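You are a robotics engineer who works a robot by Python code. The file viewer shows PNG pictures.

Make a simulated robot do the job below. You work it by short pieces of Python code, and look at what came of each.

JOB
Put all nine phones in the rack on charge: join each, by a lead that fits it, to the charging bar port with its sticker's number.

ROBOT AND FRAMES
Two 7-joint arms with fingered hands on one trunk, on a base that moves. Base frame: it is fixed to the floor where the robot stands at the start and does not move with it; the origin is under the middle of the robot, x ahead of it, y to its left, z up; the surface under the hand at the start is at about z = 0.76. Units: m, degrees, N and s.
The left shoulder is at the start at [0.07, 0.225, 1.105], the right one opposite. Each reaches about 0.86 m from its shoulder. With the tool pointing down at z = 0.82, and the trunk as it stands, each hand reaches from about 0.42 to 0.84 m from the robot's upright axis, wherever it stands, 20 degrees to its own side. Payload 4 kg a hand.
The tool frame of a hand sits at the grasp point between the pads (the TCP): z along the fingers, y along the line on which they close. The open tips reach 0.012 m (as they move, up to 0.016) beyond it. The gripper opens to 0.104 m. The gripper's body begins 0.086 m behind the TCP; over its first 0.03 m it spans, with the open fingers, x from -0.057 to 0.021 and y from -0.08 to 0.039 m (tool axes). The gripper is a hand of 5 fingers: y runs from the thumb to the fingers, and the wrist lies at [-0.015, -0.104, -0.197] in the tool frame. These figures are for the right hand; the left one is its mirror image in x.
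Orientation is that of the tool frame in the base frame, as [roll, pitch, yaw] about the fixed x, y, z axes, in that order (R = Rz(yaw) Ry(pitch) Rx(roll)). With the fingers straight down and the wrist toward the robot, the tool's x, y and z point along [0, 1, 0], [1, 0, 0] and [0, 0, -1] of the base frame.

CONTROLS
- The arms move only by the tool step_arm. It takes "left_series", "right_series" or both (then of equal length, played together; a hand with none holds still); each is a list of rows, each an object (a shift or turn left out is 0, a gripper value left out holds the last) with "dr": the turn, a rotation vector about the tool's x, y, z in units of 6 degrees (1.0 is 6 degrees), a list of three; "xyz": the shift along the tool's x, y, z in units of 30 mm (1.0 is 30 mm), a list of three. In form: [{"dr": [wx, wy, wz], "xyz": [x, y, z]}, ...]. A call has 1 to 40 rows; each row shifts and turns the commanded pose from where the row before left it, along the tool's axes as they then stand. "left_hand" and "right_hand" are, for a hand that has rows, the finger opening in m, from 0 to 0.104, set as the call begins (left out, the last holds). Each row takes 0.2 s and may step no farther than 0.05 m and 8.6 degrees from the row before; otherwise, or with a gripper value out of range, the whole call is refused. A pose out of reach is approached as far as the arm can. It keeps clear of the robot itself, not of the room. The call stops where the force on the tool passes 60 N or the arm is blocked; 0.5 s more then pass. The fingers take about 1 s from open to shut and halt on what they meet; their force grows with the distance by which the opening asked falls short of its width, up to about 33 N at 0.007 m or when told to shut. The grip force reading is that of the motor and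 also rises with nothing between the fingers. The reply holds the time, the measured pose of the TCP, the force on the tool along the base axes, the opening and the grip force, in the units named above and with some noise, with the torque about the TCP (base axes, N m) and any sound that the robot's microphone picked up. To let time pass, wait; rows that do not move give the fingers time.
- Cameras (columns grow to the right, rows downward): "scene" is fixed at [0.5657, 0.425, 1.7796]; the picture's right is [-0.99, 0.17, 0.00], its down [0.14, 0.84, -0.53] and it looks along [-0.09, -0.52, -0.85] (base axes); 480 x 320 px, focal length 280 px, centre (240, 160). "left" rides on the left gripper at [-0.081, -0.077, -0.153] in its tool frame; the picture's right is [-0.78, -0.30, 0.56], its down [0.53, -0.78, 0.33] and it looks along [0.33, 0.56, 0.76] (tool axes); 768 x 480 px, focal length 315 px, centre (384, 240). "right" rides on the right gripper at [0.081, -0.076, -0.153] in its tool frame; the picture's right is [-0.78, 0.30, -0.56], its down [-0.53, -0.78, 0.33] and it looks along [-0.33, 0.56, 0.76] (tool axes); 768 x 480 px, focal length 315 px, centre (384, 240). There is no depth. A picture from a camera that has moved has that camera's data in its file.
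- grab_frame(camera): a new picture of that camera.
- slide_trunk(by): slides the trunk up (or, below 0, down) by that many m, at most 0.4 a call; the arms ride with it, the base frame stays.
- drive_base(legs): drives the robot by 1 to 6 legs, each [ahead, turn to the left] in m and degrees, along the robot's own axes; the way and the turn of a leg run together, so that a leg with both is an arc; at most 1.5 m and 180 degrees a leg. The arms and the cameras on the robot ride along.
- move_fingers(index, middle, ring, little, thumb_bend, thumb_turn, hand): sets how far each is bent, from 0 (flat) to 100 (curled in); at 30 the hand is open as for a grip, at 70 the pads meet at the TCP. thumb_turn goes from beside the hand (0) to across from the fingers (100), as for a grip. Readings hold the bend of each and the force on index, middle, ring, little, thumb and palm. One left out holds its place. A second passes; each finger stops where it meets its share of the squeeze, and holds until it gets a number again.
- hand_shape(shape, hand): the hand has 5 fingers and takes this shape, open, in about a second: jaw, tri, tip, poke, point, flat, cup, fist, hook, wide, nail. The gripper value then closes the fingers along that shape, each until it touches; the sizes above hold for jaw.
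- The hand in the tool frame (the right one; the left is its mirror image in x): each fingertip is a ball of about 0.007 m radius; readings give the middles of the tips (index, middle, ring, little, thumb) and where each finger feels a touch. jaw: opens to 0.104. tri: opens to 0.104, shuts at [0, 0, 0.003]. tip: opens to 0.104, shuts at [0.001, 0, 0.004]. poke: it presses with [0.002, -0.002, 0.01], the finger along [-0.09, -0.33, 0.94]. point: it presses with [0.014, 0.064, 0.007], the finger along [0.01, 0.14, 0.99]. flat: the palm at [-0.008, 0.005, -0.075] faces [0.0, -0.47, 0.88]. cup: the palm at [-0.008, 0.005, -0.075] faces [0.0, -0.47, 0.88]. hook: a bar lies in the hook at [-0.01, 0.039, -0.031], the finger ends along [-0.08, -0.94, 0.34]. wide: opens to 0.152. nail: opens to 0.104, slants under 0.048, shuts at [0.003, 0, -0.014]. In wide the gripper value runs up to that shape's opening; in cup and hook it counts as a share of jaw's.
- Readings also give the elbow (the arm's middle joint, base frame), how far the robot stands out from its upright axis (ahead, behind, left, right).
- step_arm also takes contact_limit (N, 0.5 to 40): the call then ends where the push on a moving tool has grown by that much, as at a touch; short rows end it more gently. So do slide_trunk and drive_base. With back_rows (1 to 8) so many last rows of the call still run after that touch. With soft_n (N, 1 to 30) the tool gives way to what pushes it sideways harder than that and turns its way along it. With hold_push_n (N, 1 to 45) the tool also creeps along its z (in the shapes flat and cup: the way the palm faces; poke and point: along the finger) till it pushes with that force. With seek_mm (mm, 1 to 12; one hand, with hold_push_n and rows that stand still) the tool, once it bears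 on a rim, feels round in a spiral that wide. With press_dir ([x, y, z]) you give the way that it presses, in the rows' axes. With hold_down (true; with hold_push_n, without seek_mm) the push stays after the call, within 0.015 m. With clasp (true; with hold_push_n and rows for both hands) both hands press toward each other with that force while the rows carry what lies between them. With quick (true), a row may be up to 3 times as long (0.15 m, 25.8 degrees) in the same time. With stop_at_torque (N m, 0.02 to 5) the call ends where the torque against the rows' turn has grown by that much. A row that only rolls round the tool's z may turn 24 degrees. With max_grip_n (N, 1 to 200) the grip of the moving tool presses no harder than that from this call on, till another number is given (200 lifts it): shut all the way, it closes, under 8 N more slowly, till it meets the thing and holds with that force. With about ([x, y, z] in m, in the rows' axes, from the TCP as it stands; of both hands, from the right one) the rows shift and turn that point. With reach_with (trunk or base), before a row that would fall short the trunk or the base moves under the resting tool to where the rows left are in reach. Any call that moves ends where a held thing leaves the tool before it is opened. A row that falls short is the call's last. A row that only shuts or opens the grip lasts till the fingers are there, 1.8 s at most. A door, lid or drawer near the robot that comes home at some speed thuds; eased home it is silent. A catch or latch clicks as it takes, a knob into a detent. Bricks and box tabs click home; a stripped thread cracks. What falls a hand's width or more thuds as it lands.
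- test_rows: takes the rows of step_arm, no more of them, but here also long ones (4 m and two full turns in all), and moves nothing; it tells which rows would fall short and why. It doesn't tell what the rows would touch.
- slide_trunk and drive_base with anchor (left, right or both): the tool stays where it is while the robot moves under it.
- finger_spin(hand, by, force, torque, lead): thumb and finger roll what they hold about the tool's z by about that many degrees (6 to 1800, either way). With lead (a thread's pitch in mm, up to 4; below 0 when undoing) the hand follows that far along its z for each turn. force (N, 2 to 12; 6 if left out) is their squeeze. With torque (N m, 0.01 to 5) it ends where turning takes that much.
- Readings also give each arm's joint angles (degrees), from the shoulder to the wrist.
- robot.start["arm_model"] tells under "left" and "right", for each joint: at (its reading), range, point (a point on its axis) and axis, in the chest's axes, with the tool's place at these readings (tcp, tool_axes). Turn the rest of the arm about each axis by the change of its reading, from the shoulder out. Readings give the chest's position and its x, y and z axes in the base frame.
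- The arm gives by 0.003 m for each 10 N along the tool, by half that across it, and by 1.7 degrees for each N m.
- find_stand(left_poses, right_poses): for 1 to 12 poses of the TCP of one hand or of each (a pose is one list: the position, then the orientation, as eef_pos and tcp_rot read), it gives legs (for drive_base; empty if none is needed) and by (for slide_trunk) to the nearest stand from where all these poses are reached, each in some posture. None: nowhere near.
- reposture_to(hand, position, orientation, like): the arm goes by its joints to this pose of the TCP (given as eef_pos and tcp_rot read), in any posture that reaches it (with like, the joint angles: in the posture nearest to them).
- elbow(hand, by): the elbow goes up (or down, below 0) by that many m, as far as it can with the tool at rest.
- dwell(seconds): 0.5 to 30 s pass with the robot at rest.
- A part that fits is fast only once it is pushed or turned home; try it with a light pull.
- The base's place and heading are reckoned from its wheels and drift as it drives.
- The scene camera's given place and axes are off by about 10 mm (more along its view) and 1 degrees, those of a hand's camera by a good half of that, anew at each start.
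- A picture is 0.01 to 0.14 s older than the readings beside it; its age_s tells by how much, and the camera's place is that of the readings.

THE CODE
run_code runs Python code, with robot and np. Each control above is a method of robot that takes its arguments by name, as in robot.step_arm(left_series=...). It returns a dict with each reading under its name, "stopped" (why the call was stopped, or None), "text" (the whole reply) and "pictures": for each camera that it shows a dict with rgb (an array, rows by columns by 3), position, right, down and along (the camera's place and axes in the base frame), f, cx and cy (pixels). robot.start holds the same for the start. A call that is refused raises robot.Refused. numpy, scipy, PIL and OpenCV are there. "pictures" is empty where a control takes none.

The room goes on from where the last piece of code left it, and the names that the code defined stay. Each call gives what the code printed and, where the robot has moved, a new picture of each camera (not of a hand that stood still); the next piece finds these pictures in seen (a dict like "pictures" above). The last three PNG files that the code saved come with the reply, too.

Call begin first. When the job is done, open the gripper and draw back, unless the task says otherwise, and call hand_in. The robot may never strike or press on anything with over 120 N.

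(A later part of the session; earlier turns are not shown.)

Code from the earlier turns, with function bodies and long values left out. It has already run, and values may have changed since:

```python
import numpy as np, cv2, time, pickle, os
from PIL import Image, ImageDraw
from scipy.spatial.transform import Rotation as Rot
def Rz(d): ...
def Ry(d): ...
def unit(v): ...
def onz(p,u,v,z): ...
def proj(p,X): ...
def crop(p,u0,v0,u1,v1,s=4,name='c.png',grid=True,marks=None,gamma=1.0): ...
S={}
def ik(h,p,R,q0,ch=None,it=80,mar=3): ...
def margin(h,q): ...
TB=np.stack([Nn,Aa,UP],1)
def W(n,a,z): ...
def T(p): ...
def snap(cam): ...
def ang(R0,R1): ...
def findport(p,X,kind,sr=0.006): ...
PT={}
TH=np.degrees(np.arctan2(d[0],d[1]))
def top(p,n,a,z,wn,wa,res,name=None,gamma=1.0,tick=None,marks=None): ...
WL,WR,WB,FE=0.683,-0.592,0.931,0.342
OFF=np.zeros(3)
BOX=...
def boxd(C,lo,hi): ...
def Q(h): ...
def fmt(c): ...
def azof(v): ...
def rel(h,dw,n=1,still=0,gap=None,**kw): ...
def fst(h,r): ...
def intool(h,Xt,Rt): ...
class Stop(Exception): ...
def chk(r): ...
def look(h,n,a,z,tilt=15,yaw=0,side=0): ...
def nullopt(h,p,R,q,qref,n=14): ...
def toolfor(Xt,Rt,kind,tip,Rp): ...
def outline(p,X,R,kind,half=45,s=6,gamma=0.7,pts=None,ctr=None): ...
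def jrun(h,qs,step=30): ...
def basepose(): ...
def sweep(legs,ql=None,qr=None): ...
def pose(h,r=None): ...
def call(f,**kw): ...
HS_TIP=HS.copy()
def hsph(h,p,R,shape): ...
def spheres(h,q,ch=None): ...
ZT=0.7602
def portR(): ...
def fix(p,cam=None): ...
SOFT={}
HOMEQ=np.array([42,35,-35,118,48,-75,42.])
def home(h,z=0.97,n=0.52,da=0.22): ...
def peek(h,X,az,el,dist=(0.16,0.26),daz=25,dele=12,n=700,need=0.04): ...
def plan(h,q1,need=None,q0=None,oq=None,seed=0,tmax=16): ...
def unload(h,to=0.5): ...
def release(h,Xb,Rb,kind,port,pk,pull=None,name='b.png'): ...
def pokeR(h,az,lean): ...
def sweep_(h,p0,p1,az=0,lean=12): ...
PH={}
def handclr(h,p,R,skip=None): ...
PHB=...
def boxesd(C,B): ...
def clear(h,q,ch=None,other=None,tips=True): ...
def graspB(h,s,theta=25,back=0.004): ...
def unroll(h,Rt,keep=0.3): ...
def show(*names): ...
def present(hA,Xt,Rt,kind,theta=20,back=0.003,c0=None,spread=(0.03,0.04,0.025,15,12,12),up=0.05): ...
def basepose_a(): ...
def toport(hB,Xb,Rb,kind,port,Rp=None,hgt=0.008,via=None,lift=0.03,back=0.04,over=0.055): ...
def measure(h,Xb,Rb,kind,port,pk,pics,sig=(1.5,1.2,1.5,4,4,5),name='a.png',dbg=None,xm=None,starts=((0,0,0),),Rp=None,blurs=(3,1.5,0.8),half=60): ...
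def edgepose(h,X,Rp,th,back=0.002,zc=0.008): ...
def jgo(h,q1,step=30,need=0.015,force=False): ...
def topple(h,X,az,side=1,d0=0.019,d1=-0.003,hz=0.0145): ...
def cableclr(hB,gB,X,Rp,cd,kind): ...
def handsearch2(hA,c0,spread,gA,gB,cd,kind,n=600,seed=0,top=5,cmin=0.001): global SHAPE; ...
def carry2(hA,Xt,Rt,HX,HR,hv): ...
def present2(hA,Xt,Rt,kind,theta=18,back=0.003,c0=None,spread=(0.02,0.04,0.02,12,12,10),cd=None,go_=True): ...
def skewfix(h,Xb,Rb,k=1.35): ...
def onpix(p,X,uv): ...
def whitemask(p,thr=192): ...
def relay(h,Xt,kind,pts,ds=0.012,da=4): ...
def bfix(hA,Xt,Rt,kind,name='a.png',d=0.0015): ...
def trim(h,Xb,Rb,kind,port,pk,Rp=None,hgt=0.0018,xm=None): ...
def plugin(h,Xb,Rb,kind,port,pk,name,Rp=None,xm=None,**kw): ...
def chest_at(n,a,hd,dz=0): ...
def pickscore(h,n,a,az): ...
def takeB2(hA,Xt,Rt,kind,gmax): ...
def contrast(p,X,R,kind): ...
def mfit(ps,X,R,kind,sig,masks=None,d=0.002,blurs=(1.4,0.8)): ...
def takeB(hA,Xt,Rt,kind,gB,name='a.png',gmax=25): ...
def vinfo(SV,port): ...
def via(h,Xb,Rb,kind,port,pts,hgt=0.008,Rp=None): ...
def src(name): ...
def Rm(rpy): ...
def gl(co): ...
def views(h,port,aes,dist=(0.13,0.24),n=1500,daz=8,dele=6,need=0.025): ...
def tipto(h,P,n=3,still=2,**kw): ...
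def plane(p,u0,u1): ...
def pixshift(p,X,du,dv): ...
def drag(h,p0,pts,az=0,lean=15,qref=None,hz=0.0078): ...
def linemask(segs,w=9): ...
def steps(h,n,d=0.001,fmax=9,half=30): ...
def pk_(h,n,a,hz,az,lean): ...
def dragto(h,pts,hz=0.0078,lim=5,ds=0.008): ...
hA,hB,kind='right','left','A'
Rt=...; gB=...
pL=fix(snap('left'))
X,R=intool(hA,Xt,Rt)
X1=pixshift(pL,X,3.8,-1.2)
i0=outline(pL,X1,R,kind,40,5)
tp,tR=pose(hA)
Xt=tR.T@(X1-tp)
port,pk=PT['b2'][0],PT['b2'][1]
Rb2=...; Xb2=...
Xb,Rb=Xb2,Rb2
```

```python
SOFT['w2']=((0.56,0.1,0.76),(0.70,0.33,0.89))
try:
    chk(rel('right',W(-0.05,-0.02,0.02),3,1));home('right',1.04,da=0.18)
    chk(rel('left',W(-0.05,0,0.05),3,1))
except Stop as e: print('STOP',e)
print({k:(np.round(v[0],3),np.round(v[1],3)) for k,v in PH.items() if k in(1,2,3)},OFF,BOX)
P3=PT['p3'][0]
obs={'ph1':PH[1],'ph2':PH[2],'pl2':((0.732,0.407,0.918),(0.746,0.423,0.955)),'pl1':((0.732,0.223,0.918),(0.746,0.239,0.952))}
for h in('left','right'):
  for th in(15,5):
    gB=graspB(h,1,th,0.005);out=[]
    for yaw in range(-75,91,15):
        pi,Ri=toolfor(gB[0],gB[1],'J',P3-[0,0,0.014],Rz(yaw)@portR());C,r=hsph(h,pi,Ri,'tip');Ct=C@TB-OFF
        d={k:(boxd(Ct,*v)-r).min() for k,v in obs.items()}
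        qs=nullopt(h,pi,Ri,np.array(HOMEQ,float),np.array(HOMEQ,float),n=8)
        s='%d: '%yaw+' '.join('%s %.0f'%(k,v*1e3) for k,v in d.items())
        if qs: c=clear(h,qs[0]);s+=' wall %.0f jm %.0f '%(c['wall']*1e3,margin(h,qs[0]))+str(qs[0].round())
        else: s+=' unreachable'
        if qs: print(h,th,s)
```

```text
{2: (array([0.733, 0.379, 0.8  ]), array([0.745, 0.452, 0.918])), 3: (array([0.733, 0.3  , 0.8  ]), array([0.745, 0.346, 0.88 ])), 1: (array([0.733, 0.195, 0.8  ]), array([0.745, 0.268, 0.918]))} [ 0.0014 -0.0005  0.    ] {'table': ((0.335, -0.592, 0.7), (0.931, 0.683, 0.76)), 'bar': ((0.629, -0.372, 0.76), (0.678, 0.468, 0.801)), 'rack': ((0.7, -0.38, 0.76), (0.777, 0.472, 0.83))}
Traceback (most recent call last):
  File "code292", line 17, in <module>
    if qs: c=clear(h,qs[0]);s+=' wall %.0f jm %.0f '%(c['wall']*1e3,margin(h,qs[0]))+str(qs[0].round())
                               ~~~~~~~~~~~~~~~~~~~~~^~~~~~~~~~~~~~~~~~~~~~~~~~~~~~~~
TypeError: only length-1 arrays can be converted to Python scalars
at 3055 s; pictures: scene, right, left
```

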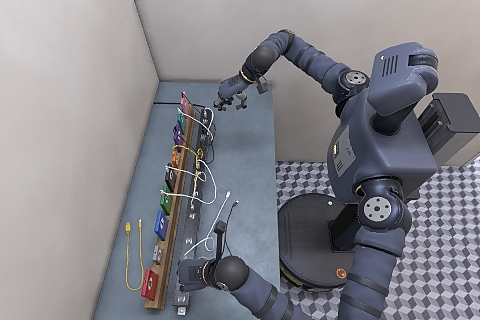

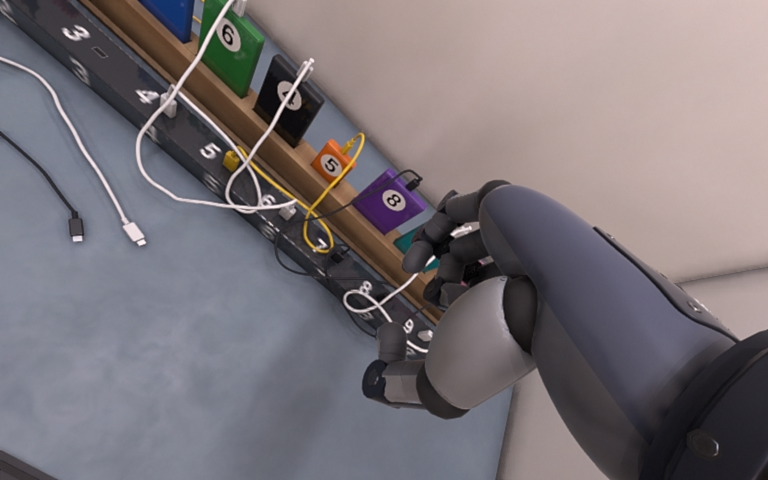

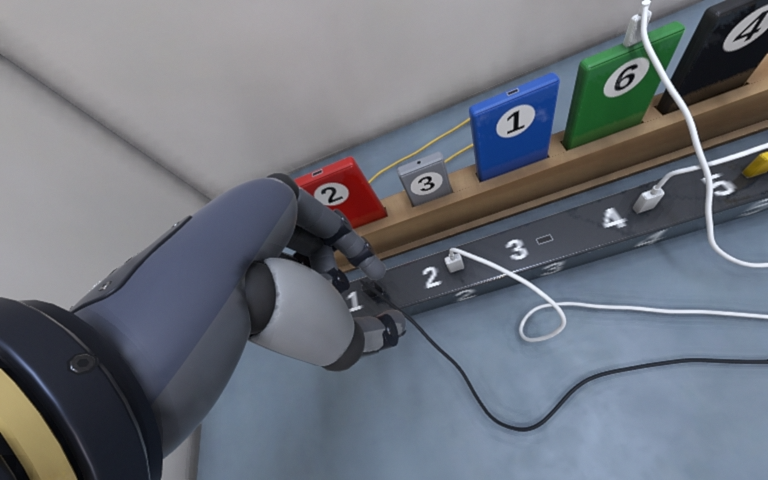

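```python
for h in('left','right'):
  for th in(15,):
    gB=graspB(h,1,th,0.005);out=[]
    for yaw in range(-75,91,15):
        pi,Ri=toolfor(gB[0],gB[1],'J',P3-[0,0,0.014],Rz(yaw)@portR());C,r=hsph(h,pi,Ri,'tip');Ct=C@TB-OFF
        d={k:(boxd(Ct,*v)-r).min() for k,v in obs.items()}
        qs=nullopt(h,pi,Ri,np.array(HOMEQ,float),np.array(HOMEQ,float),n=8)
        s='%d: '%yaw+' '.join('%s %.0f'%(k,v*1e3) for k,v in d.items())
        if qs: c=clear(h,qs[0]);s+=' wall %.0f phones %.0f jm %.0f '%(c['wall']*1e3,c['phones']*1e3,np.min(margin(h,qs[0])))+str(qs[0].round());print(h,th,s)
```

```text
left 15 -45: ph1 30 ph2 12 pl2 18 pl1 57 wall 121 phones 11 jm 28 [ 77.  26. -44.  30.  86. -83. -44.]
left 15 -30: ph1 39 ph2 19 pl2 16 pl1 65 wall 132 phones 12 jm 37 [ 68.  32. -36.  50.  75. -78. -21.]
left 15 -15: ph1 46 ph2 13 pl2 15 pl1 74 wall 144 phones 13 jm 45 [ 65.  38. -43.  63.  72. -70.   2.]
left 15 0: ph1 52 ph2 6 pl2 8 pl1 81 wall 144 phones 6 jm 46 [ 62.  39. -43.  73.  60. -69.  24.]
left 15 15: ph1 47 ph2 6 pl2 7 pl1 72 wall 147 phones 6 jm 42 [ 60.  39. -43.  79.  47. -73.  44.]
left 15 30: ph1 41 ph2 10 pl2 13 pl1 62 wall 153 phones 10 jm 30 [ 53.  29. -28.  82.  25. -85.  53.]
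left 15 45: ph1 33 ph2 17 pl2 25 pl1 51 wall 161 phones 10 jm 27 [ 61.  33. -45.  82.  27. -88.  77.]
left 15 60: ph1 25 ph2 15 pl2 35 pl1 40 wall 170 phones 9 jm 18 [ 62.  29. -46.  79.  20. -97.  89.]
left 15 75: ph1 17 ph2 12 pl2 33 pl1 30 wall 151 phones 9 jm 8 [  60.   18.  -35.   73.    3. -107.   93.]
left 15 90: ph1 11 ph2 12 pl2 34 pl1 22 wall 129 phones 9 jm 9 [  57.   -4.   -5.   64.  -38. -106.   85.]
at 3055 s; pictures: none, as the robot has not moved
```

```python
try:
    p=peek('left',W(0.85,0.38,ZT),175,62,dist=(0.30,0.42),daz=30,dele=10,n=1500,need=0.04)
    top(p,0.80,0.40,ZT+0.002,0.30,0.56,0.0005,'a.png',0.8)
except Stop as e: print('STOP',e)
print(src('sweep')[1]); print(src('register')[1]); print(src('basepose')[1],src('basepose_a')[1])
```

```text
    x,y,hd=S['robot x, y, heading'];t=T([x,y,0]);return np.array([t[0],t[1],hd+TH]) def basepose_a(): return T(chest()[0])[1]
(n, a, hd, dz=0)
at 3060 s; pictures: scene, left, a.png
```

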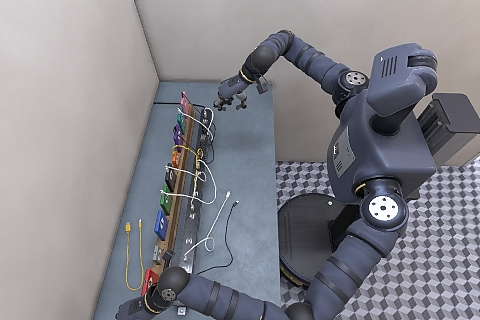

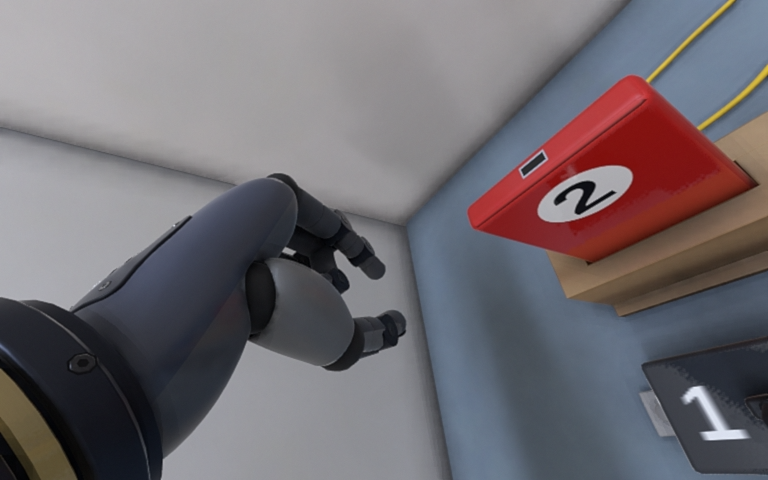

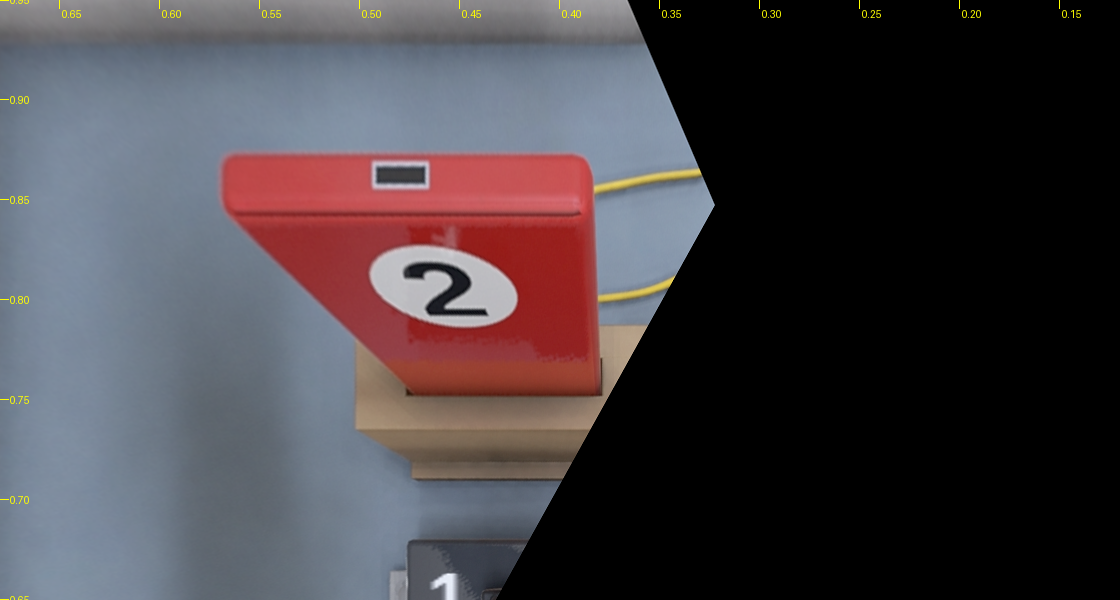

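```python
ps=snap('scene');top(ps,0.82,0.36,ZT+0.002,0.26,0.5,0.0005,'a.png',0.9)
tipL=np.array([-0.0018,0.0005,0.003])
def pokeopts(h,n,a,ch=None,azs=range(-90,121,15),leans=(-15,0,12,25),top_=4,tip=tipL):
    out=[]
    for az in azs:
        for lean in leans:
            Rk=pokeR(h,az,lean);G=W(n,a,ZT+0.008)-Rk@tip
            C,r=hsph(h,G,Rk,'tip');Ct=C@TB-OFF
            if min((WB-Ct[:,0]-r).min(),(WL-Ct[:,1]-r).min(),(boxesd(Ct,PHB)-r).min())<0.012: continue
            b=None
            for q0 in (HOMEQ,[60,30,-60,60,60,-70,0],[90,10,-110,60,120,-60,-80],[30,20,-30,70,0,-70,60]):
                q,ok=ik(h,G,Rk,np.array(q0,float),ch=ch,it=50)
                if not ok: continue
                c=clear(h,q,ch,tips=False);s=min(c['phones'],c['wall'],c['rack']+0.01,c['bar']+0.01,c['body'],np.min(margin(h,q))/300)
                if b is None or s>b[0]: b=(s,az,lean,q.round(),fmt({k:c[k] for k in('phones','wall','rack')}))
            if b: out.append(b)
    out.sort(key=lambda o:-o[0]);return out[:top_]
SHAPE={'left':'tip'}
try:
    for nm,ch in (('now',None),('fwd.12',chest_at(0.16,0.043,0)),('fwd.12 up.05',chest_at(0.16,0.043,0,0.05))):
        for n,a in((0.828,0.395),(0.83,0.56)):
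            print(nm,n,a)
            for o in pokeopts('left',n,a,ch): print('    %.3f'%o[0],o[1:])
finally: SHAPE={}
print(basepose())
```

```text
now 0.828 0.395
now 0.83 0.56
    0.014 (15, 12, array([  71.,   37., -109.,   26.,   77.,    6.,   38.]), {'phones': 0.014, 'wall': 0.065, 'rack': 0.019})
    0.012 (15, 25, array([ 50.,  31., -28.,  26.,  -5.,  10.,  50.]), {'phones': 0.034, 'wall': 0.069, 'rack': 0.002})
fwd.12 0.828 0.395
fwd.12 0.83 0.56
    0.038 (0, 12, array([  68.,   65., -101.,   63.,   59.,   12.,   39.]), {'phones': 0.049, 'wall': 0.038, 'rack': 0.031})
    0.028 (0, 0, array([ 38.,  55., -33.,  60.,  82., -31., -19.]), {'phones': 0.028, 'wall': 0.039, 'rack': 0.052})
    0.028 (0, 25, array([ 46.,  63., -74.,  60.,  61.,  23.,  25.]), {'phones': 0.067, 'wall': 0.036, 'rack': 0.029})
    0.018 (30, -15, array([ 40.,  42., -18.,  63.,  28., -60.,  30.]), {'phones': 0.018, 'wall': 0.059, 'rack': 0.048})
fwd.12 up.05 0.828 0.395
fwd.12 up.05 0.83 0.56
    0.038 (0, 12, array([ 55.,  59., -87.,  54.,  47.,  15.,  45.]), {'phones': 0.049, 'wall': 0.038, 'rack': 0.031})
    0.028 (0, 0, array([ 39.,  53., -41.,  52.,  95., -24., -30.]), {'phones': 0.028, 'wall': 0.039, 'rack': 0.052})
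    0.027 (0, 25, array([ 28.,  50., -36.,  49.,   9.,  23.,  53.]), {'phones': 0.067, 'wall': 0.036, 'rack': 0.029})
    0.018 (30, -15, array([ 39.,  40., -20.,  57.,  28., -53.,  31.]), {'phones': 0.018, 'wall': 0.059, 'rack': 0.048})
[0.0396 0.0427 0.1065]
at 3060 s; pictures: a.png
```

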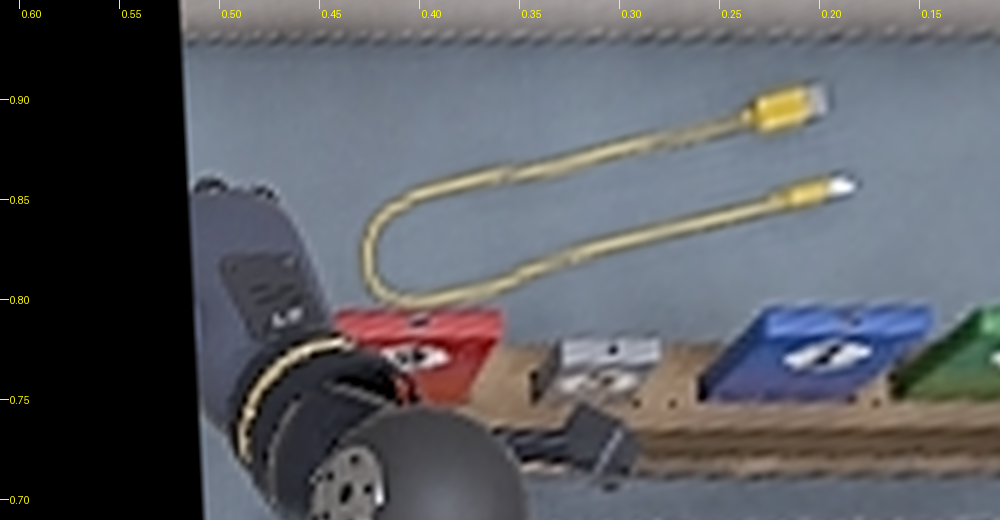

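```python
np.set_printoptions(linewidth=200);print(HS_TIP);print(src('hsph')[1])
rs=np.random.RandomState(0);cand=[]
RB=np.array([BOX['rack'],BOX['bar']])
def handonly(h,G,Rk):
    C,r=hsph(h,G,Rk,'tip');Ct=C@TB-OFF;k=np.ones(len(r),bool);k[[0,1,4,5]]=False
    return min((WB-Ct[:,0]-r).min(),(WL-Ct[:,1]-r).min(),(boxesd(Ct,PHB)-r).min(),(boxesd(Ct,RB)-r)[k].min(),(Ct[:,2]-ZT-r)[k].min()+0.01)
f0=unit([0.09,-0.33,0.94])
for i in range(30000):
    Rk=Rot.random(random_state=rs).as_matrix();f=Rk@f0
    if f[2]>-0.55: continue
    G=W(0.828,0.40,ZT+0.008)-Rk@tipL;s=handonly('left',G,Rk)
    if s>0.012: cand.append((s,Rk,G))
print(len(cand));cand.sort(key=lambda o:-o[0])
for s,Rk,G in cand[:200:10]: print('%.3f'%s,'finger',T(Rk@f0).round(2),'y az %.0f'%azof(Rk[:,1]),'wrist',T(G+Rk@[0.015,-0.104,-0.197]).round(2))
```

```text
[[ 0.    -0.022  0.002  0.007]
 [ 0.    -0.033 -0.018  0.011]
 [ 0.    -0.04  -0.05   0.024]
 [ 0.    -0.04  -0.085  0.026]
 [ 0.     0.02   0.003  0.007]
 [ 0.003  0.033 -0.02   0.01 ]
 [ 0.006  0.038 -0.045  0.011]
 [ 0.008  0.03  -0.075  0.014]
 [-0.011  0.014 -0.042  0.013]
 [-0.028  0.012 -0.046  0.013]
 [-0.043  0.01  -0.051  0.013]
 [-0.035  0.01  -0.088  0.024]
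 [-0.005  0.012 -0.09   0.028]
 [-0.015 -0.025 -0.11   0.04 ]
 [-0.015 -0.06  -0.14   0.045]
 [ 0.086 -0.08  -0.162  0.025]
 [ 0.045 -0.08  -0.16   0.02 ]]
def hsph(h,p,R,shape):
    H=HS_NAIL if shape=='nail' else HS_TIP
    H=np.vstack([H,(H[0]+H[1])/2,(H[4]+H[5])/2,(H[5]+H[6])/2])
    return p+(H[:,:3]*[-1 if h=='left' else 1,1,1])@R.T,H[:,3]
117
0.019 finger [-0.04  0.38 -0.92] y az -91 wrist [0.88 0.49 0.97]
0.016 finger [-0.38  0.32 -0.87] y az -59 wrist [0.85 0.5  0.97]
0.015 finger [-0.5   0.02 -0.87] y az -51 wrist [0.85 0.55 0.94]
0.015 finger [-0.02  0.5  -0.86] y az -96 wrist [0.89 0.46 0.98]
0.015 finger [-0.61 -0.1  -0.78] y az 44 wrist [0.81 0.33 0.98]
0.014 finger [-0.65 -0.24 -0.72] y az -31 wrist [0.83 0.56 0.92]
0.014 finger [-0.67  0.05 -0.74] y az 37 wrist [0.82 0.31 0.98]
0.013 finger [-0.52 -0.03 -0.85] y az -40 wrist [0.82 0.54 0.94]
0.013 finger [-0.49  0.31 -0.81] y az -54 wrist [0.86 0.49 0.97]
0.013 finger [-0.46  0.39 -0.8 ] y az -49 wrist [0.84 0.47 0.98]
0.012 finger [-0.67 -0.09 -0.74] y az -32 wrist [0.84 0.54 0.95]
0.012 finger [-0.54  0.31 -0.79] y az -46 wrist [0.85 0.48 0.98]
at 3060 s; pictures: none, as the robot has not moved
```

```python
def refine(h,P,Rk,it=300,sd=6):
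    b=handonly(h,P-Rk@tipL,Rk)
    for i in range(it):
        R2=Rot.from_rotvec(np.radians(rs.randn(3)*sd)).as_matrix()@Rk
        if (R2@f0)[2]>-0.6: continue
        s=handonly(h,P-R2@tipL,R2)
        if s>b: b,Rk=s,R2
    return b,Rk
seeds=[np.array(x,float) for x in (HOMEQ,[60,30,-60,60,60,-70,0],[90,10,-110,60,120,-60,-80],[30,20,-30,70,0,-70,60],[70,40,-100,50,100,0,-60],[70,40,-100,50,-60,-40,100])]
def armbest(h,G,Rk,ch,q0s=None):
    b=None
    for q0 in (q0s or seeds):
        q,ok=ik(h,G,Rk,q0,ch=ch,it=50)
        if not ok: continue
        c=clear(h,q,ch,tips=False);C,r=spheres(h,q,ch);Ct=(C@TB-OFF)[:9];r=r[:9]
        s=min((boxesd(Ct,PHB)-r).min(),(WB-Ct[:,0]-r).min(),(WL-Ct[:,1]-r).min(),c['body'],np.min(margin(h,q))/300)
        if b is None or s>b[0]: b=(s,q)
    return b
t0=time.time();RES={}
SHAPE={'left':'tip'}
try:
    for key in ((0.16,0.043,0,0.0),(0.20,0.043,0,0.0),(0.20,0.043,0,0.08),(0.20,0.10,0,0.08)):
        ch=chest_at(*key);out=[]
        for s,Rk,G in cand[:117:2]:
            b=armbest('left',G,Rk,ch,seeds[:4])
            if b: out.append((min(s,b[0]),s,b[0],Rk,G,b[1]))
        out.sort(key=lambda o:-o[0]);RES[key]=out;print(key,len(out),round(time.time()-t0))
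        for o in out[:5]: print('   hand %.3f arm %.3f'%o[1:3],T(o[3]@f0).round(2),'yaz %.0f'%azof(o[3][:,1]),o[5].round())
finally: SHAPE={}
```

```text
(0.16, 0.043, 0, 0.0) 9 4
   hand 0.015 arm 0.023 [-0.48 -0.27 -0.83] yaz 56 [ 66.  29. -60.  52.  35. -91.  69.]
   hand 0.015 arm 0.027 [-0.61 -0.1  -0.78] yaz 44 [ 68.  27. -63.  48.  36. -89.  55.]
   hand 0.014 arm 0.016 [-0.62  0.11 -0.78] yaz 44 [  94.   15. -142.   48.   87.  -70.   72.]
   hand 0.014 arm 0.030 [-0.67  0.05 -0.74] yaz 37 [ 69.  25. -66.  48.  35. -88.  47.]
   hand 0.013 arm 0.029 [-0.54 -0.07 -0.84] yaz 50 [ 66.  26. -64.  52.  28. -92.  65.]
(0.2, 0.043, 0, 0.0) 21 6
   hand 0.018 arm 0.036 [ 0.26  0.3  -0.92] yaz -101 [  80.   34. -101.   27.  137.  -84. -119.]
   hand 0.016 arm 0.035 [-0.38  0.32 -0.87] yaz -59 [  81.   31. -108.   21.  141.  -78.  -71.]
   hand 0.016 arm 0.036 [-0.44  0.26 -0.86] yaz -50 [  82.   35. -109.   30.  140.  -71.  -61.]
   hand 0.015 arm 0.018 [-0.48 -0.27 -0.83] yaz 56 [ 61.  36. -58.  68.  36. -96.  74.]
   hand 0.015 arm 0.021 [-0.61 -0.1  -0.78] yaz 44 [ 63.  34. -62.  65.  37. -95.  60.]
(0.2, 0.043, 0, 0.08) 11 9
   hand 0.017 arm 0.017 [-0.67  0.2  -0.71] yaz 46 [  82.   12. -139.   43.   77.  -76.   79.]
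   hand 0.015 arm 0.029 [-0.48 -0.27 -0.83] yaz 56 [ 55.  32. -59.  59.  32. -86.  75.]
   hand 0.015 arm 0.032 [-0.61 -0.1  -0.78] yaz 44 [ 58.  30. -63.  56.  33. -85.  61.]
   hand 0.014 arm 0.027 [-0.62  0.11 -0.78] yaz 44 [  87.   19. -139.   54.   77.  -67.   83.]
   hand 0.014 arm 0.034 [-0.67  0.05 -0.74] yaz 37 [ 59.  29. -66.  55.  32. -84.  54.]
(0.2, 0.1, 0, 0.08) 20 12
   hand 0.018 arm 0.042 [ 0.26  0.3  -0.92] yaz -101 [  72.   27.  -99.   23.  137.  -76. -120.]
   hand 0.017 arm 0.017 [-0.67  0.2  -0.71] yaz 46 [  81.    5. -141.   40.   81.  -78.   81.]
   hand 0.016 arm 0.035 [-0.38  0.32 -0.87] yaz -59 [ 64.  20. -40.  15.  77. -79. -70.]
   hand 0.016 arm 0.045 [-0.44  0.26 -0.86] yaz -50 [  73.   28. -107.   27.  141.  -64.  -62.]
   hand 0.015 arm 0.026 [-0.48 -0.27 -0.83] yaz 56 [ 56.  27. -60.  61.  31. -90.  80.]
at 3060 s; pictures: none, as the robot has not moved
```

```python
def fullclr(h,P,Rk,q0,ch):
    G=P-Rk@tipL;s=handonly(h,G,Rk)
    if s<0.005: return s-1,None,None
    q,ok=ik(h,G,Rk,q0,ch=ch,it=40)
    if not ok: return -2,None,None
    C,r=spheres(h,q,ch);Ct=(C@TB-OFF)[:9];r=r[:9]
    a=min((boxesd(Ct,PHB)-r).min(),(WB-Ct[:,0]-r).min(),(WL-Ct[:,1]-r).min(),np.min(margin(h,q))/400)
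    return s,a,q
def optpath(h,pts,R0,q0,ch,it=250,cap=0.03,w=0.0002):
    out=[];Rp_,qp=R0,q0
    for k,P in enumerate(pts):
        def val(Rk):
            s,a,q=fullclr(h,P,Rk,qp,ch)
            if q is None: return s,s,a,q
            return min(s,a*0.7,cap)+0.1*min(s,cap)+0.05*min(a,0.06)-(w*ang(Rk,Rp_) if k else 0),s,a,q
        b=val(Rp_);Rk=Rp_
        for i in range(it):
            R2=Rot.from_rotvec(np.radians(rs.randn(3)*rs.choice([3,8]))).as_matrix()@Rk
            if (R2@f0)[2]>-0.72: continue
            v=val(R2)
            if v[0]>b[0]: b,Rk=v,R2
        if b[3] is None: print('fail at',T(P));break
        out.append((P,Rk,b[3]));print(T(P).round(3),'hand %.3f arm %.3f'%b[1:3],T(Rk@f0).round(2),'yaz %.0f'%azof(Rk[:,1]),b[3].round());Rp_,qp=Rk,b[3]
    return out
PTS=[W(n,a,ZT+0.008) for n,a in((0.83,0.405),(0.838,0.44),(0.845,0.48),(0.845,0.52),(0.83,0.555),(0.79,0.575),(0.73,0.58),(0.66,0.575),(0.60,0.56))]
ch=chest_at(0.20,0.043,0,0.0);L=RES[(0.20,0.043,0,0.0)]
SHAPE={'left':'tip'}
try:
    print('B');PB=optpath('left',PTS,L[2][3],L[2][5],ch)
    print('A');PA=optpath('left',PTS,L[4][3],L[4][5],ch)
finally: SHAPE={}
```

```text
B
[0.83  0.405 0.768] hand 0.018 arm 0.037 [-0.43  0.18 -0.89] yaz -49 [  79.   35. -106.   24.  144.  -74.  -65.]
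[0.838 0.44  0.768] hand 0.018 arm 0.034 [-0.41  0.11 -0.91] yaz -43 [  77.   34. -104.   16.  147.  -75.  -67.]
[0.845 0.48  0.768] hand 0.020 arm 0.045 [-0.36  0.12 -0.93] yaz -36 [  78.   40. -104.   22.  146.  -66.  -65.]
[0.845 0.52  0.768] hand 0.020 arm 0.037 [-0.31  0.17 -0.93] yaz -27 [  82.   51. -109.   40.  140.  -49.  -56.]
[0.83  0.555 0.768] hand 0.020 arm 0.038 [-0.22  0.33 -0.92] yaz -26 [  88.   59. -115.   56.  130.  -35.  -51.]
[0.79  0.575 0.768] hand 0.020 arm 0.030 [-0.21  0.36 -0.91] yaz -24 [  93.   67. -121.   68.  121.  -29.  -44.]
[0.73  0.58  0.768] hand 0.020 arm 0.033 [-0.21  0.37 -0.91] yaz -22 [ 103.   79. -130.   83.  105.  -25.  -30.]
[0.66  0.575 0.768] hand 0.020 arm 0.024 [-0.21  0.37 -0.91] yaz -22 [ 110.   93. -133.   97.   90.  -29.  -23.]
[0.6   0.56  0.768] hand 0.020 arm 0.033 [-0.21  0.37 -0.91] yaz -22 [ 111.  106. -130.  108.   80.  -35.  -21.]
A
[0.83  0.405 0.768] hand 0.015 arm 0.022 [-0.63  0.04 -0.77] yaz 41 [ 64.  33. -66.  65.  32. -95.  58.]
[0.838 0.44  0.768] hand 0.014 arm 0.019 [-0.67 -0.01 -0.75] yaz 41 [ 66.  33. -64.  56.  36. -91.  50.]
[0.845 0.48  0.768] hand 0.014 arm 0.022 [-0.65 -0.03 -0.76] yaz 40 [ 66.  36. -63.  52.  38. -85.  44.]
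[0.845 0.52  0.768] hand 0.019 arm 0.032 [-0.34 -0.2  -0.92] yaz 28 [ 52.  55. -51.  68.  53. -58.  41.]
[0.83  0.555 0.768] hand 0.020 arm 0.062 [-0.3  -0.19 -0.94] yaz 25 [ 48.  60. -49.  69.  58. -51.  35.]
[0.79  0.575 0.768] hand 0.020 arm 0.055 [-0.3  -0.19 -0.94] yaz 25 [ 43.  67. -48.  76.  61. -49.  37.]
[0.73  0.58  0.768] hand 0.020 arm 0.032 [-0.3  -0.19 -0.94] yaz 25 [ 33.  79. -48.  88.  63. -42.  44.]
[0.66  0.575 0.768] hand 0.020 arm 0.024 [-0.3  -0.19 -0.94] yaz 25 [ 23.  93. -51. 102.  59. -31.  58.]
[0.6   0.56  0.768] hand 0.020 arm 0.030 [-0.3  -0.19 -0.94] yaz 25 [ 21. 104. -60. 113.  43. -23.  79.]
at 3060 s; pictures: none, as the robot has not moved
```

```python
print(src('findport')[1]);print(src('setframe')[1])
print([ (k,round(handonly('left',PB[0][0]+[0,0,k]-PB[0][1]@tipL,PB[0][1]),3)) for k in (0,0.03,0.06,0.09,0.12,0.15,0.18,0.21)])
try:
    home('left',1.08,n=0.50,da=0.2);home('right',1.08,n=0.48,da=0.18)
except Stop as e: print('STOP',e)
print(sweep([(0.16,0)]));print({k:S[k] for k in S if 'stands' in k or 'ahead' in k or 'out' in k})
print(Q('left').round(),Q('right').round())
```

```text
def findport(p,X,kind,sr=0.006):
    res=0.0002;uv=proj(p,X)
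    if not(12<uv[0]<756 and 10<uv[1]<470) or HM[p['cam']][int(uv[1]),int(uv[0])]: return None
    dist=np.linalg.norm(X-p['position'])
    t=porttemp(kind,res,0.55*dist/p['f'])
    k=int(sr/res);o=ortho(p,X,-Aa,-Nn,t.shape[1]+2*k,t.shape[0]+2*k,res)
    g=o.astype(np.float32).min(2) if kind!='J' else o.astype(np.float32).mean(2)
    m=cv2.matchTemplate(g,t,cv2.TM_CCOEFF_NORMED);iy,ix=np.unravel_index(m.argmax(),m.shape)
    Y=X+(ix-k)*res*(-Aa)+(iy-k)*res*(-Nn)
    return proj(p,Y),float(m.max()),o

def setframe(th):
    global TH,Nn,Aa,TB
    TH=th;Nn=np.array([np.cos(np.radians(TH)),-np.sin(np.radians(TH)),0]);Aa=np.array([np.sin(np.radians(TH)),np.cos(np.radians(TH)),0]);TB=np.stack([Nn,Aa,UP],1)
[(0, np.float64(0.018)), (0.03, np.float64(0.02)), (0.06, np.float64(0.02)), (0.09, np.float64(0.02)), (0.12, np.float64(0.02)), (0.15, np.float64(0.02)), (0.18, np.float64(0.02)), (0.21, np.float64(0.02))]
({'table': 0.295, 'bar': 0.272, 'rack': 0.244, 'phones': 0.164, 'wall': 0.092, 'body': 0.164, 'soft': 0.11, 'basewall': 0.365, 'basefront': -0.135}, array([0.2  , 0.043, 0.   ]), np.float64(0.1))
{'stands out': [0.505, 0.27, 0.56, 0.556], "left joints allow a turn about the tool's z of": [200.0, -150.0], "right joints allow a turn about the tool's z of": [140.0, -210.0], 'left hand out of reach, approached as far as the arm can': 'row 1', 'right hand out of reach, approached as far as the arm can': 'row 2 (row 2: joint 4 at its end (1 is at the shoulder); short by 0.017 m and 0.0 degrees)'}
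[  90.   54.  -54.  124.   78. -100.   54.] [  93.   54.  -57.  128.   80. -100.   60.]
at 3069 s; pictures: scene, right, left
```

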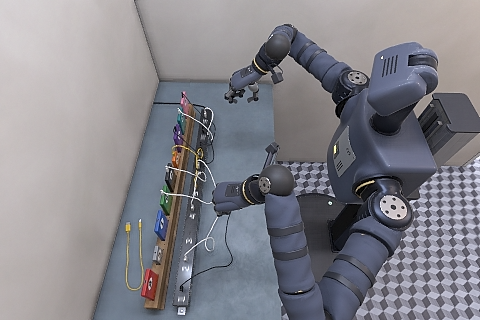

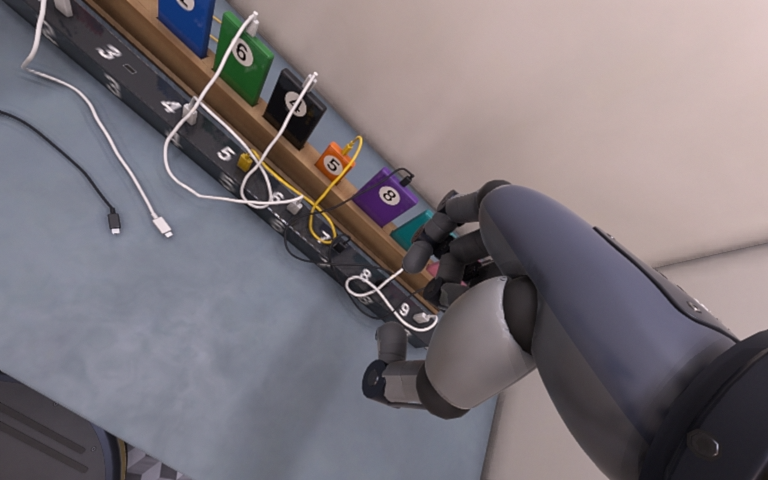

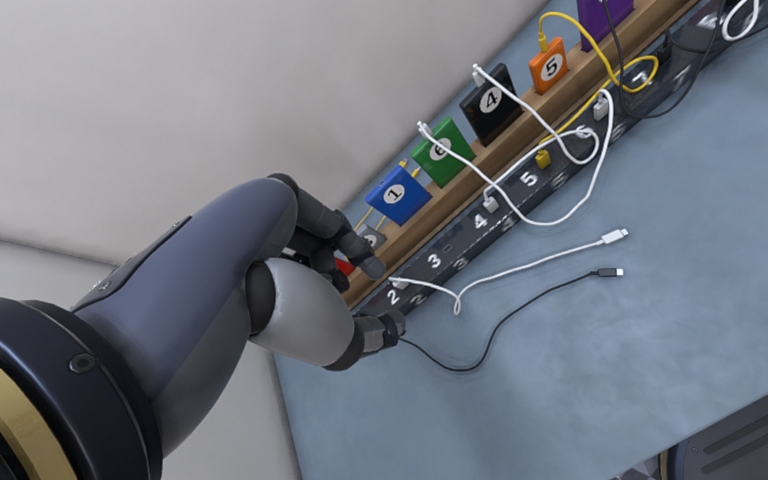

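```python
ps=fix(snap('scene'));im=crop(ps,250,60,480,320,5,None,gamma=0.7);d=ImageDraw.Draw(im)
def dl(A,B,col):
    u=(proj(ps,np.array([A,B]))-[250,60])*5;d.line([tuple(u[0]),tuple(u[1])],fill=col,width=1)
b=basepose()
for dn,col in((0.0,(0,255,0)),(0.066,(255,0,0))):
    for da in(-0.07,0.07): dl(W(b[0]+dn,b[1]+da,0.25),W(b[0]+dn,b[1]+da,0.85),col)
im.save('a.png')
try:
    p=peek('right',W(0.10,0.043,0.70),-35,35,dist=(0.35,0.5),daz=25,dele=12,n=1500,need=0.05)
    Image.fromarray(p['rgb']).save('b.png')
except Stop as e: print('STOP',e)
```

```text
at 3076 s; pictures: scene, right, a.png, b.png
```

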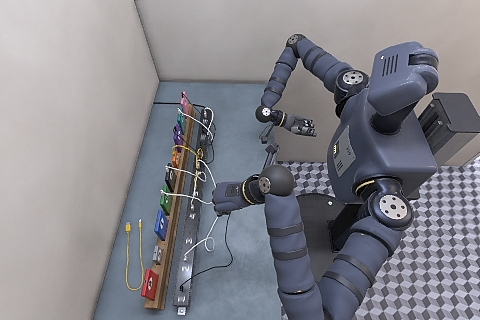

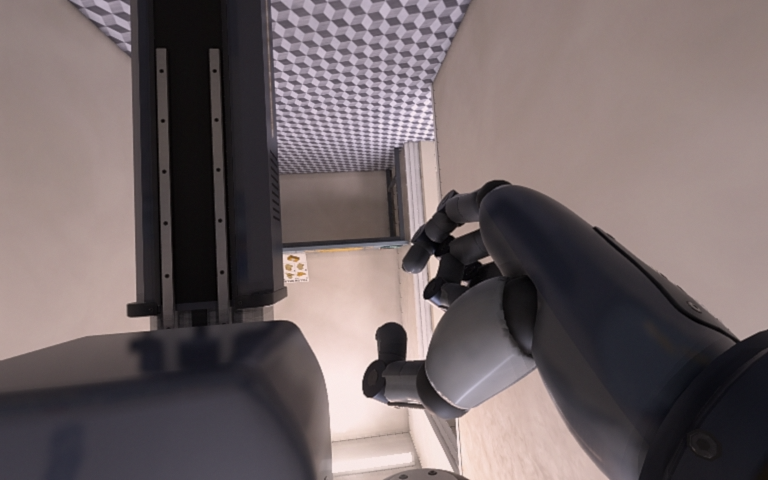

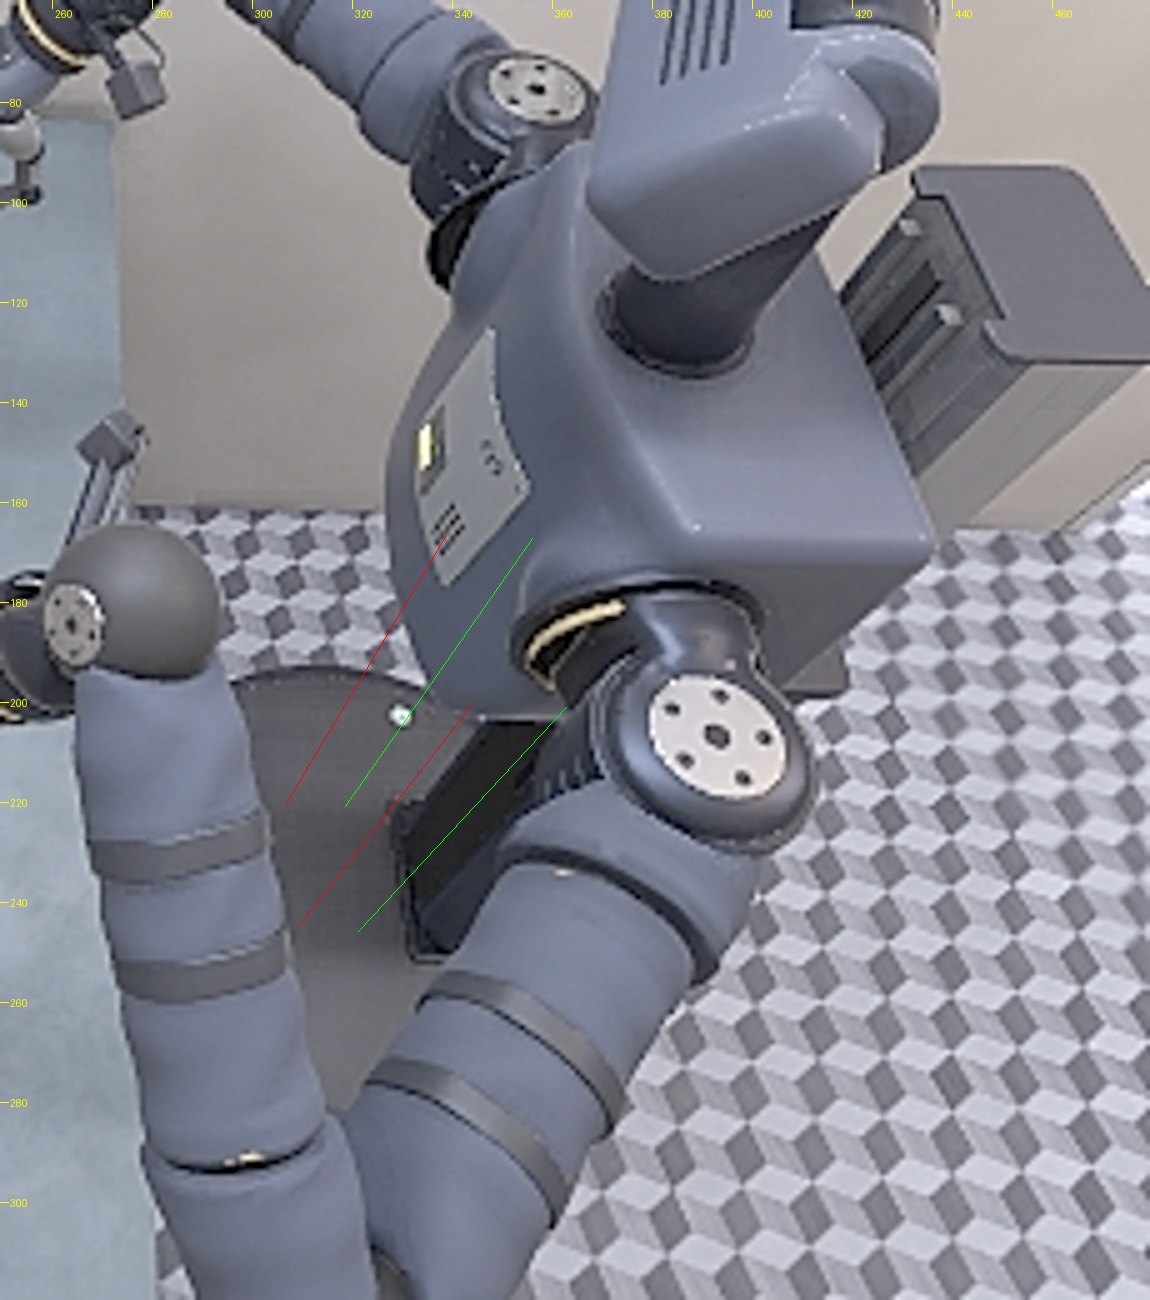

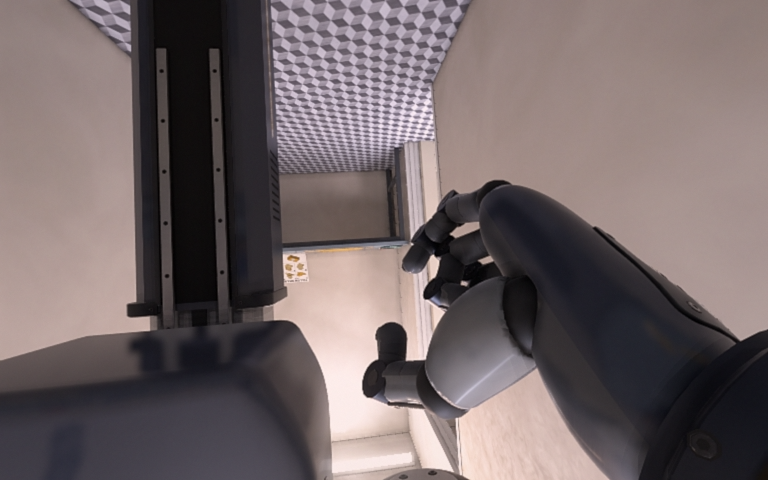

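```python
import copy
try:
    home('right',1.08,n=0.48,da=0.18)
    print(sweep([(0.16,0)]))
    PT_save,TH_save,OFF_save,SOFT_save=copy.deepcopy(PT),TH,OFF.copy(),dict(SOFT)
    r=call(robot.drive_base,legs=[[0.16,0]]);print(r['stopped'],basepose(),S['chest position'])
    print(fmt(clear('left',Q('left'))),fmt(clear('right',Q('right'))))
except Stop as e: print('STOP',e)
```

```text
({'table': 0.295, 'bar': 0.273, 'rack': 0.245, 'phones': 0.166, 'wall': 0.096, 'body': 0.163, 'soft': 0.107, 'basewall': 0.365, 'basefront': -0.135}, array([0.2  , 0.043, 0.   ]), np.float64(0.1))
None [0.1999 0.0462 0.2065] [0.2067, 0.0012, 1.1138]
{'table': 0.295, 'bar': 0.273, 'rack': 0.245, 'phones': 0.165, 'wall': 0.095, 'body': 0.191, 'soft': 0.115} {'table': 0.295, 'bar': 0.283, 'rack': 0.259, 'phones': 0.186, 'wall': 0.103, 'body': 0.163, 'soft': 0.106}
at 3085 s; pictures: scene, right, left
```

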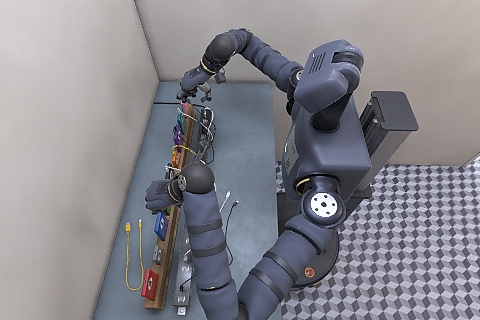

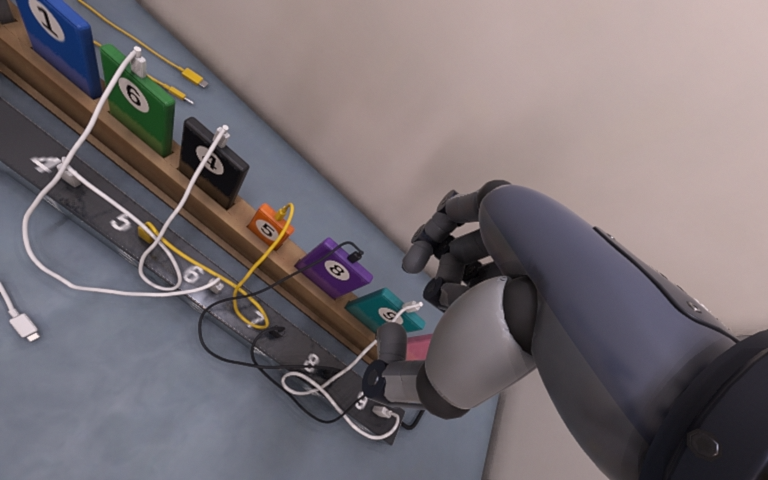

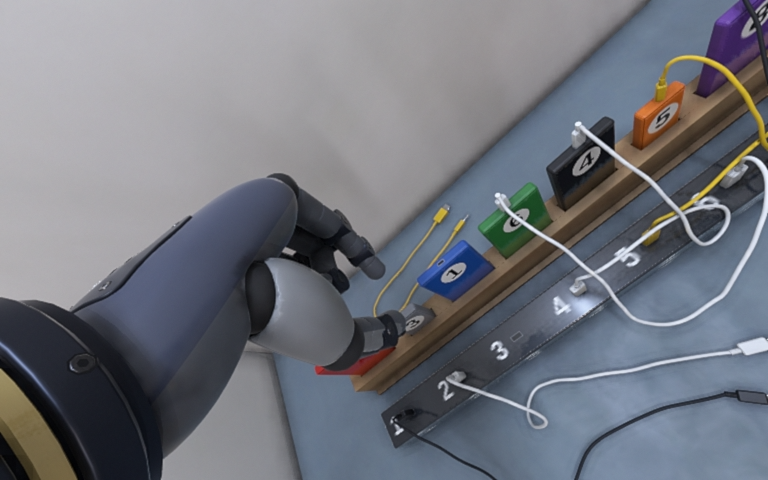

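```python
def portshifts(pics,names=('b3','p1','p2','p3'),sr=0.008):
    out=[]
    for p in pics:
        f=fix(p)
        for n in names:
            o=findport(f,PT[n][0],PT[n][1],sr)
            if o and o[1]>0.5:
                Y=onz(f,o[0][0],o[0][1],PT[n][0][2]);d=T(Y-PT[n][0])*1e3;print('  ',n,'%.2f'%o[1],d.round(1));out.append((n,d,o[1]))
    return out
try:
    p=look('left',0.74,0.27,1.18,tilt=3)
    portshifts([p])
    top(p,0.78,0.33,ZT+0.002,0.34,0.5,0.0005,'a.png',0.8,marks=[(0.83,0.405)])
except Stop as e: print('STOP',e)
```

```text
at 3088 s; pictures: scene, left, a.png
```

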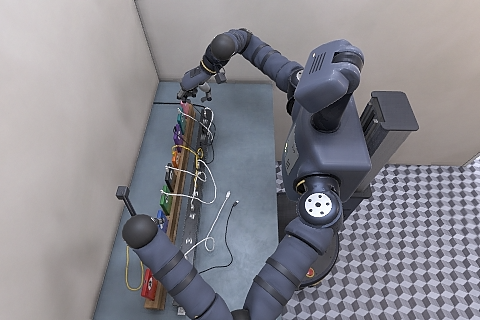

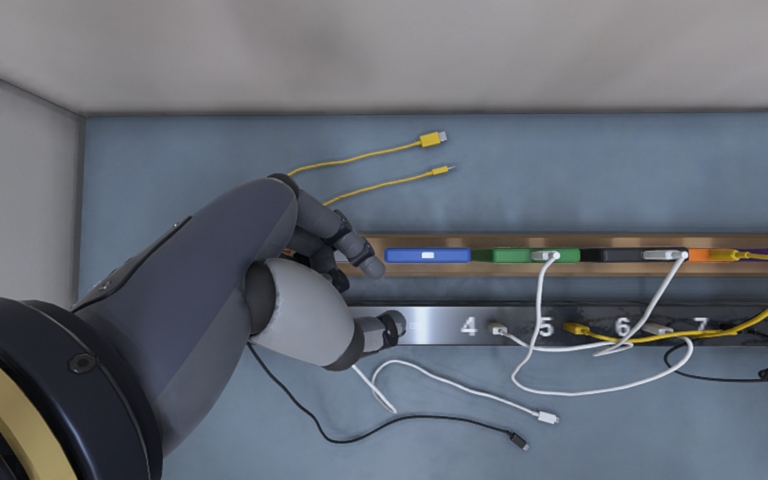

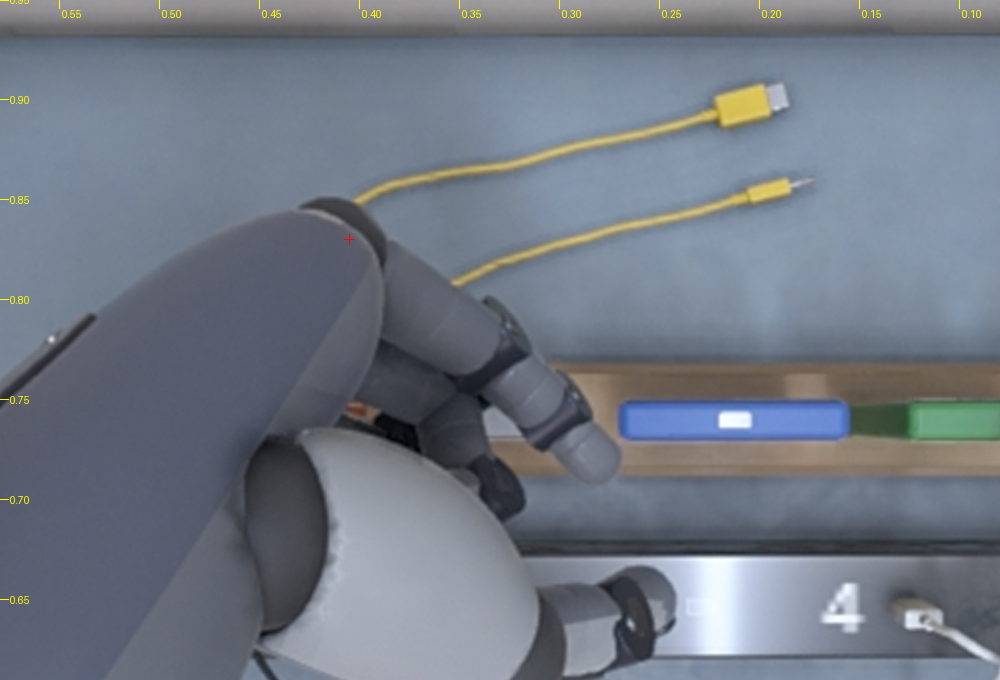

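```python
h='left'
chk(call(robot.hand_shape,shape='poke',hand=h));call(robot.dwell,seconds=0.8);tipL=np.array(S[h+'_fingertips'][0]);print(tipL)
P0,R0_,q0_=PB[0]
try:
    G=P0-R0_@tipL
    q,ok=ik(h,G+[0,0,0.20],R0_,q0_);print(ok,q.round(),fmt(clear(h,q,other=Q('right'))))
    P_=plan(h,q);print([x.round() for x in P_])
    jrun(h,P_);print(Q(h).round(),fmt(clear(h,Q(h))))
    p=snap(h);top(p,0.83,0.40,ZT+0.002,0.22,0.3,0.0004,'a.png',0.8,marks=[(0.83,0.405)])
except Stop as e: print('STOP',e)
```

```text
[-0.0029  0.0003  0.0033]
True [ 101.   41. -109.   38.  140.  -84.  -49.] {'table': 0.199, 'bar': 0.212, 'rack': 0.139, 'phones': 0.082, 'wall': 0.019, 'body': 0.292, 'other': 0.377, 'soft': 0.167}
[array([  80.,   55.,  -48.,  103.,   92., -103.,   81.]), array([ 110.,   44., -109.,   43.,  138.,  -88.,  -44.]), array([ 101.,   41., -109.,   38.,  140.,  -84.,  -49.])]
[ 102.   42. -111.   38.  141.  -84.  -49.] {'table': 0.198, 'bar': 0.211, 'rack': 0.138, 'phones': 0.08, 'wall': 0.02, 'body': 0.292, 'soft': 0.165}
at 3102 s; pictures: scene, left, a.png
```

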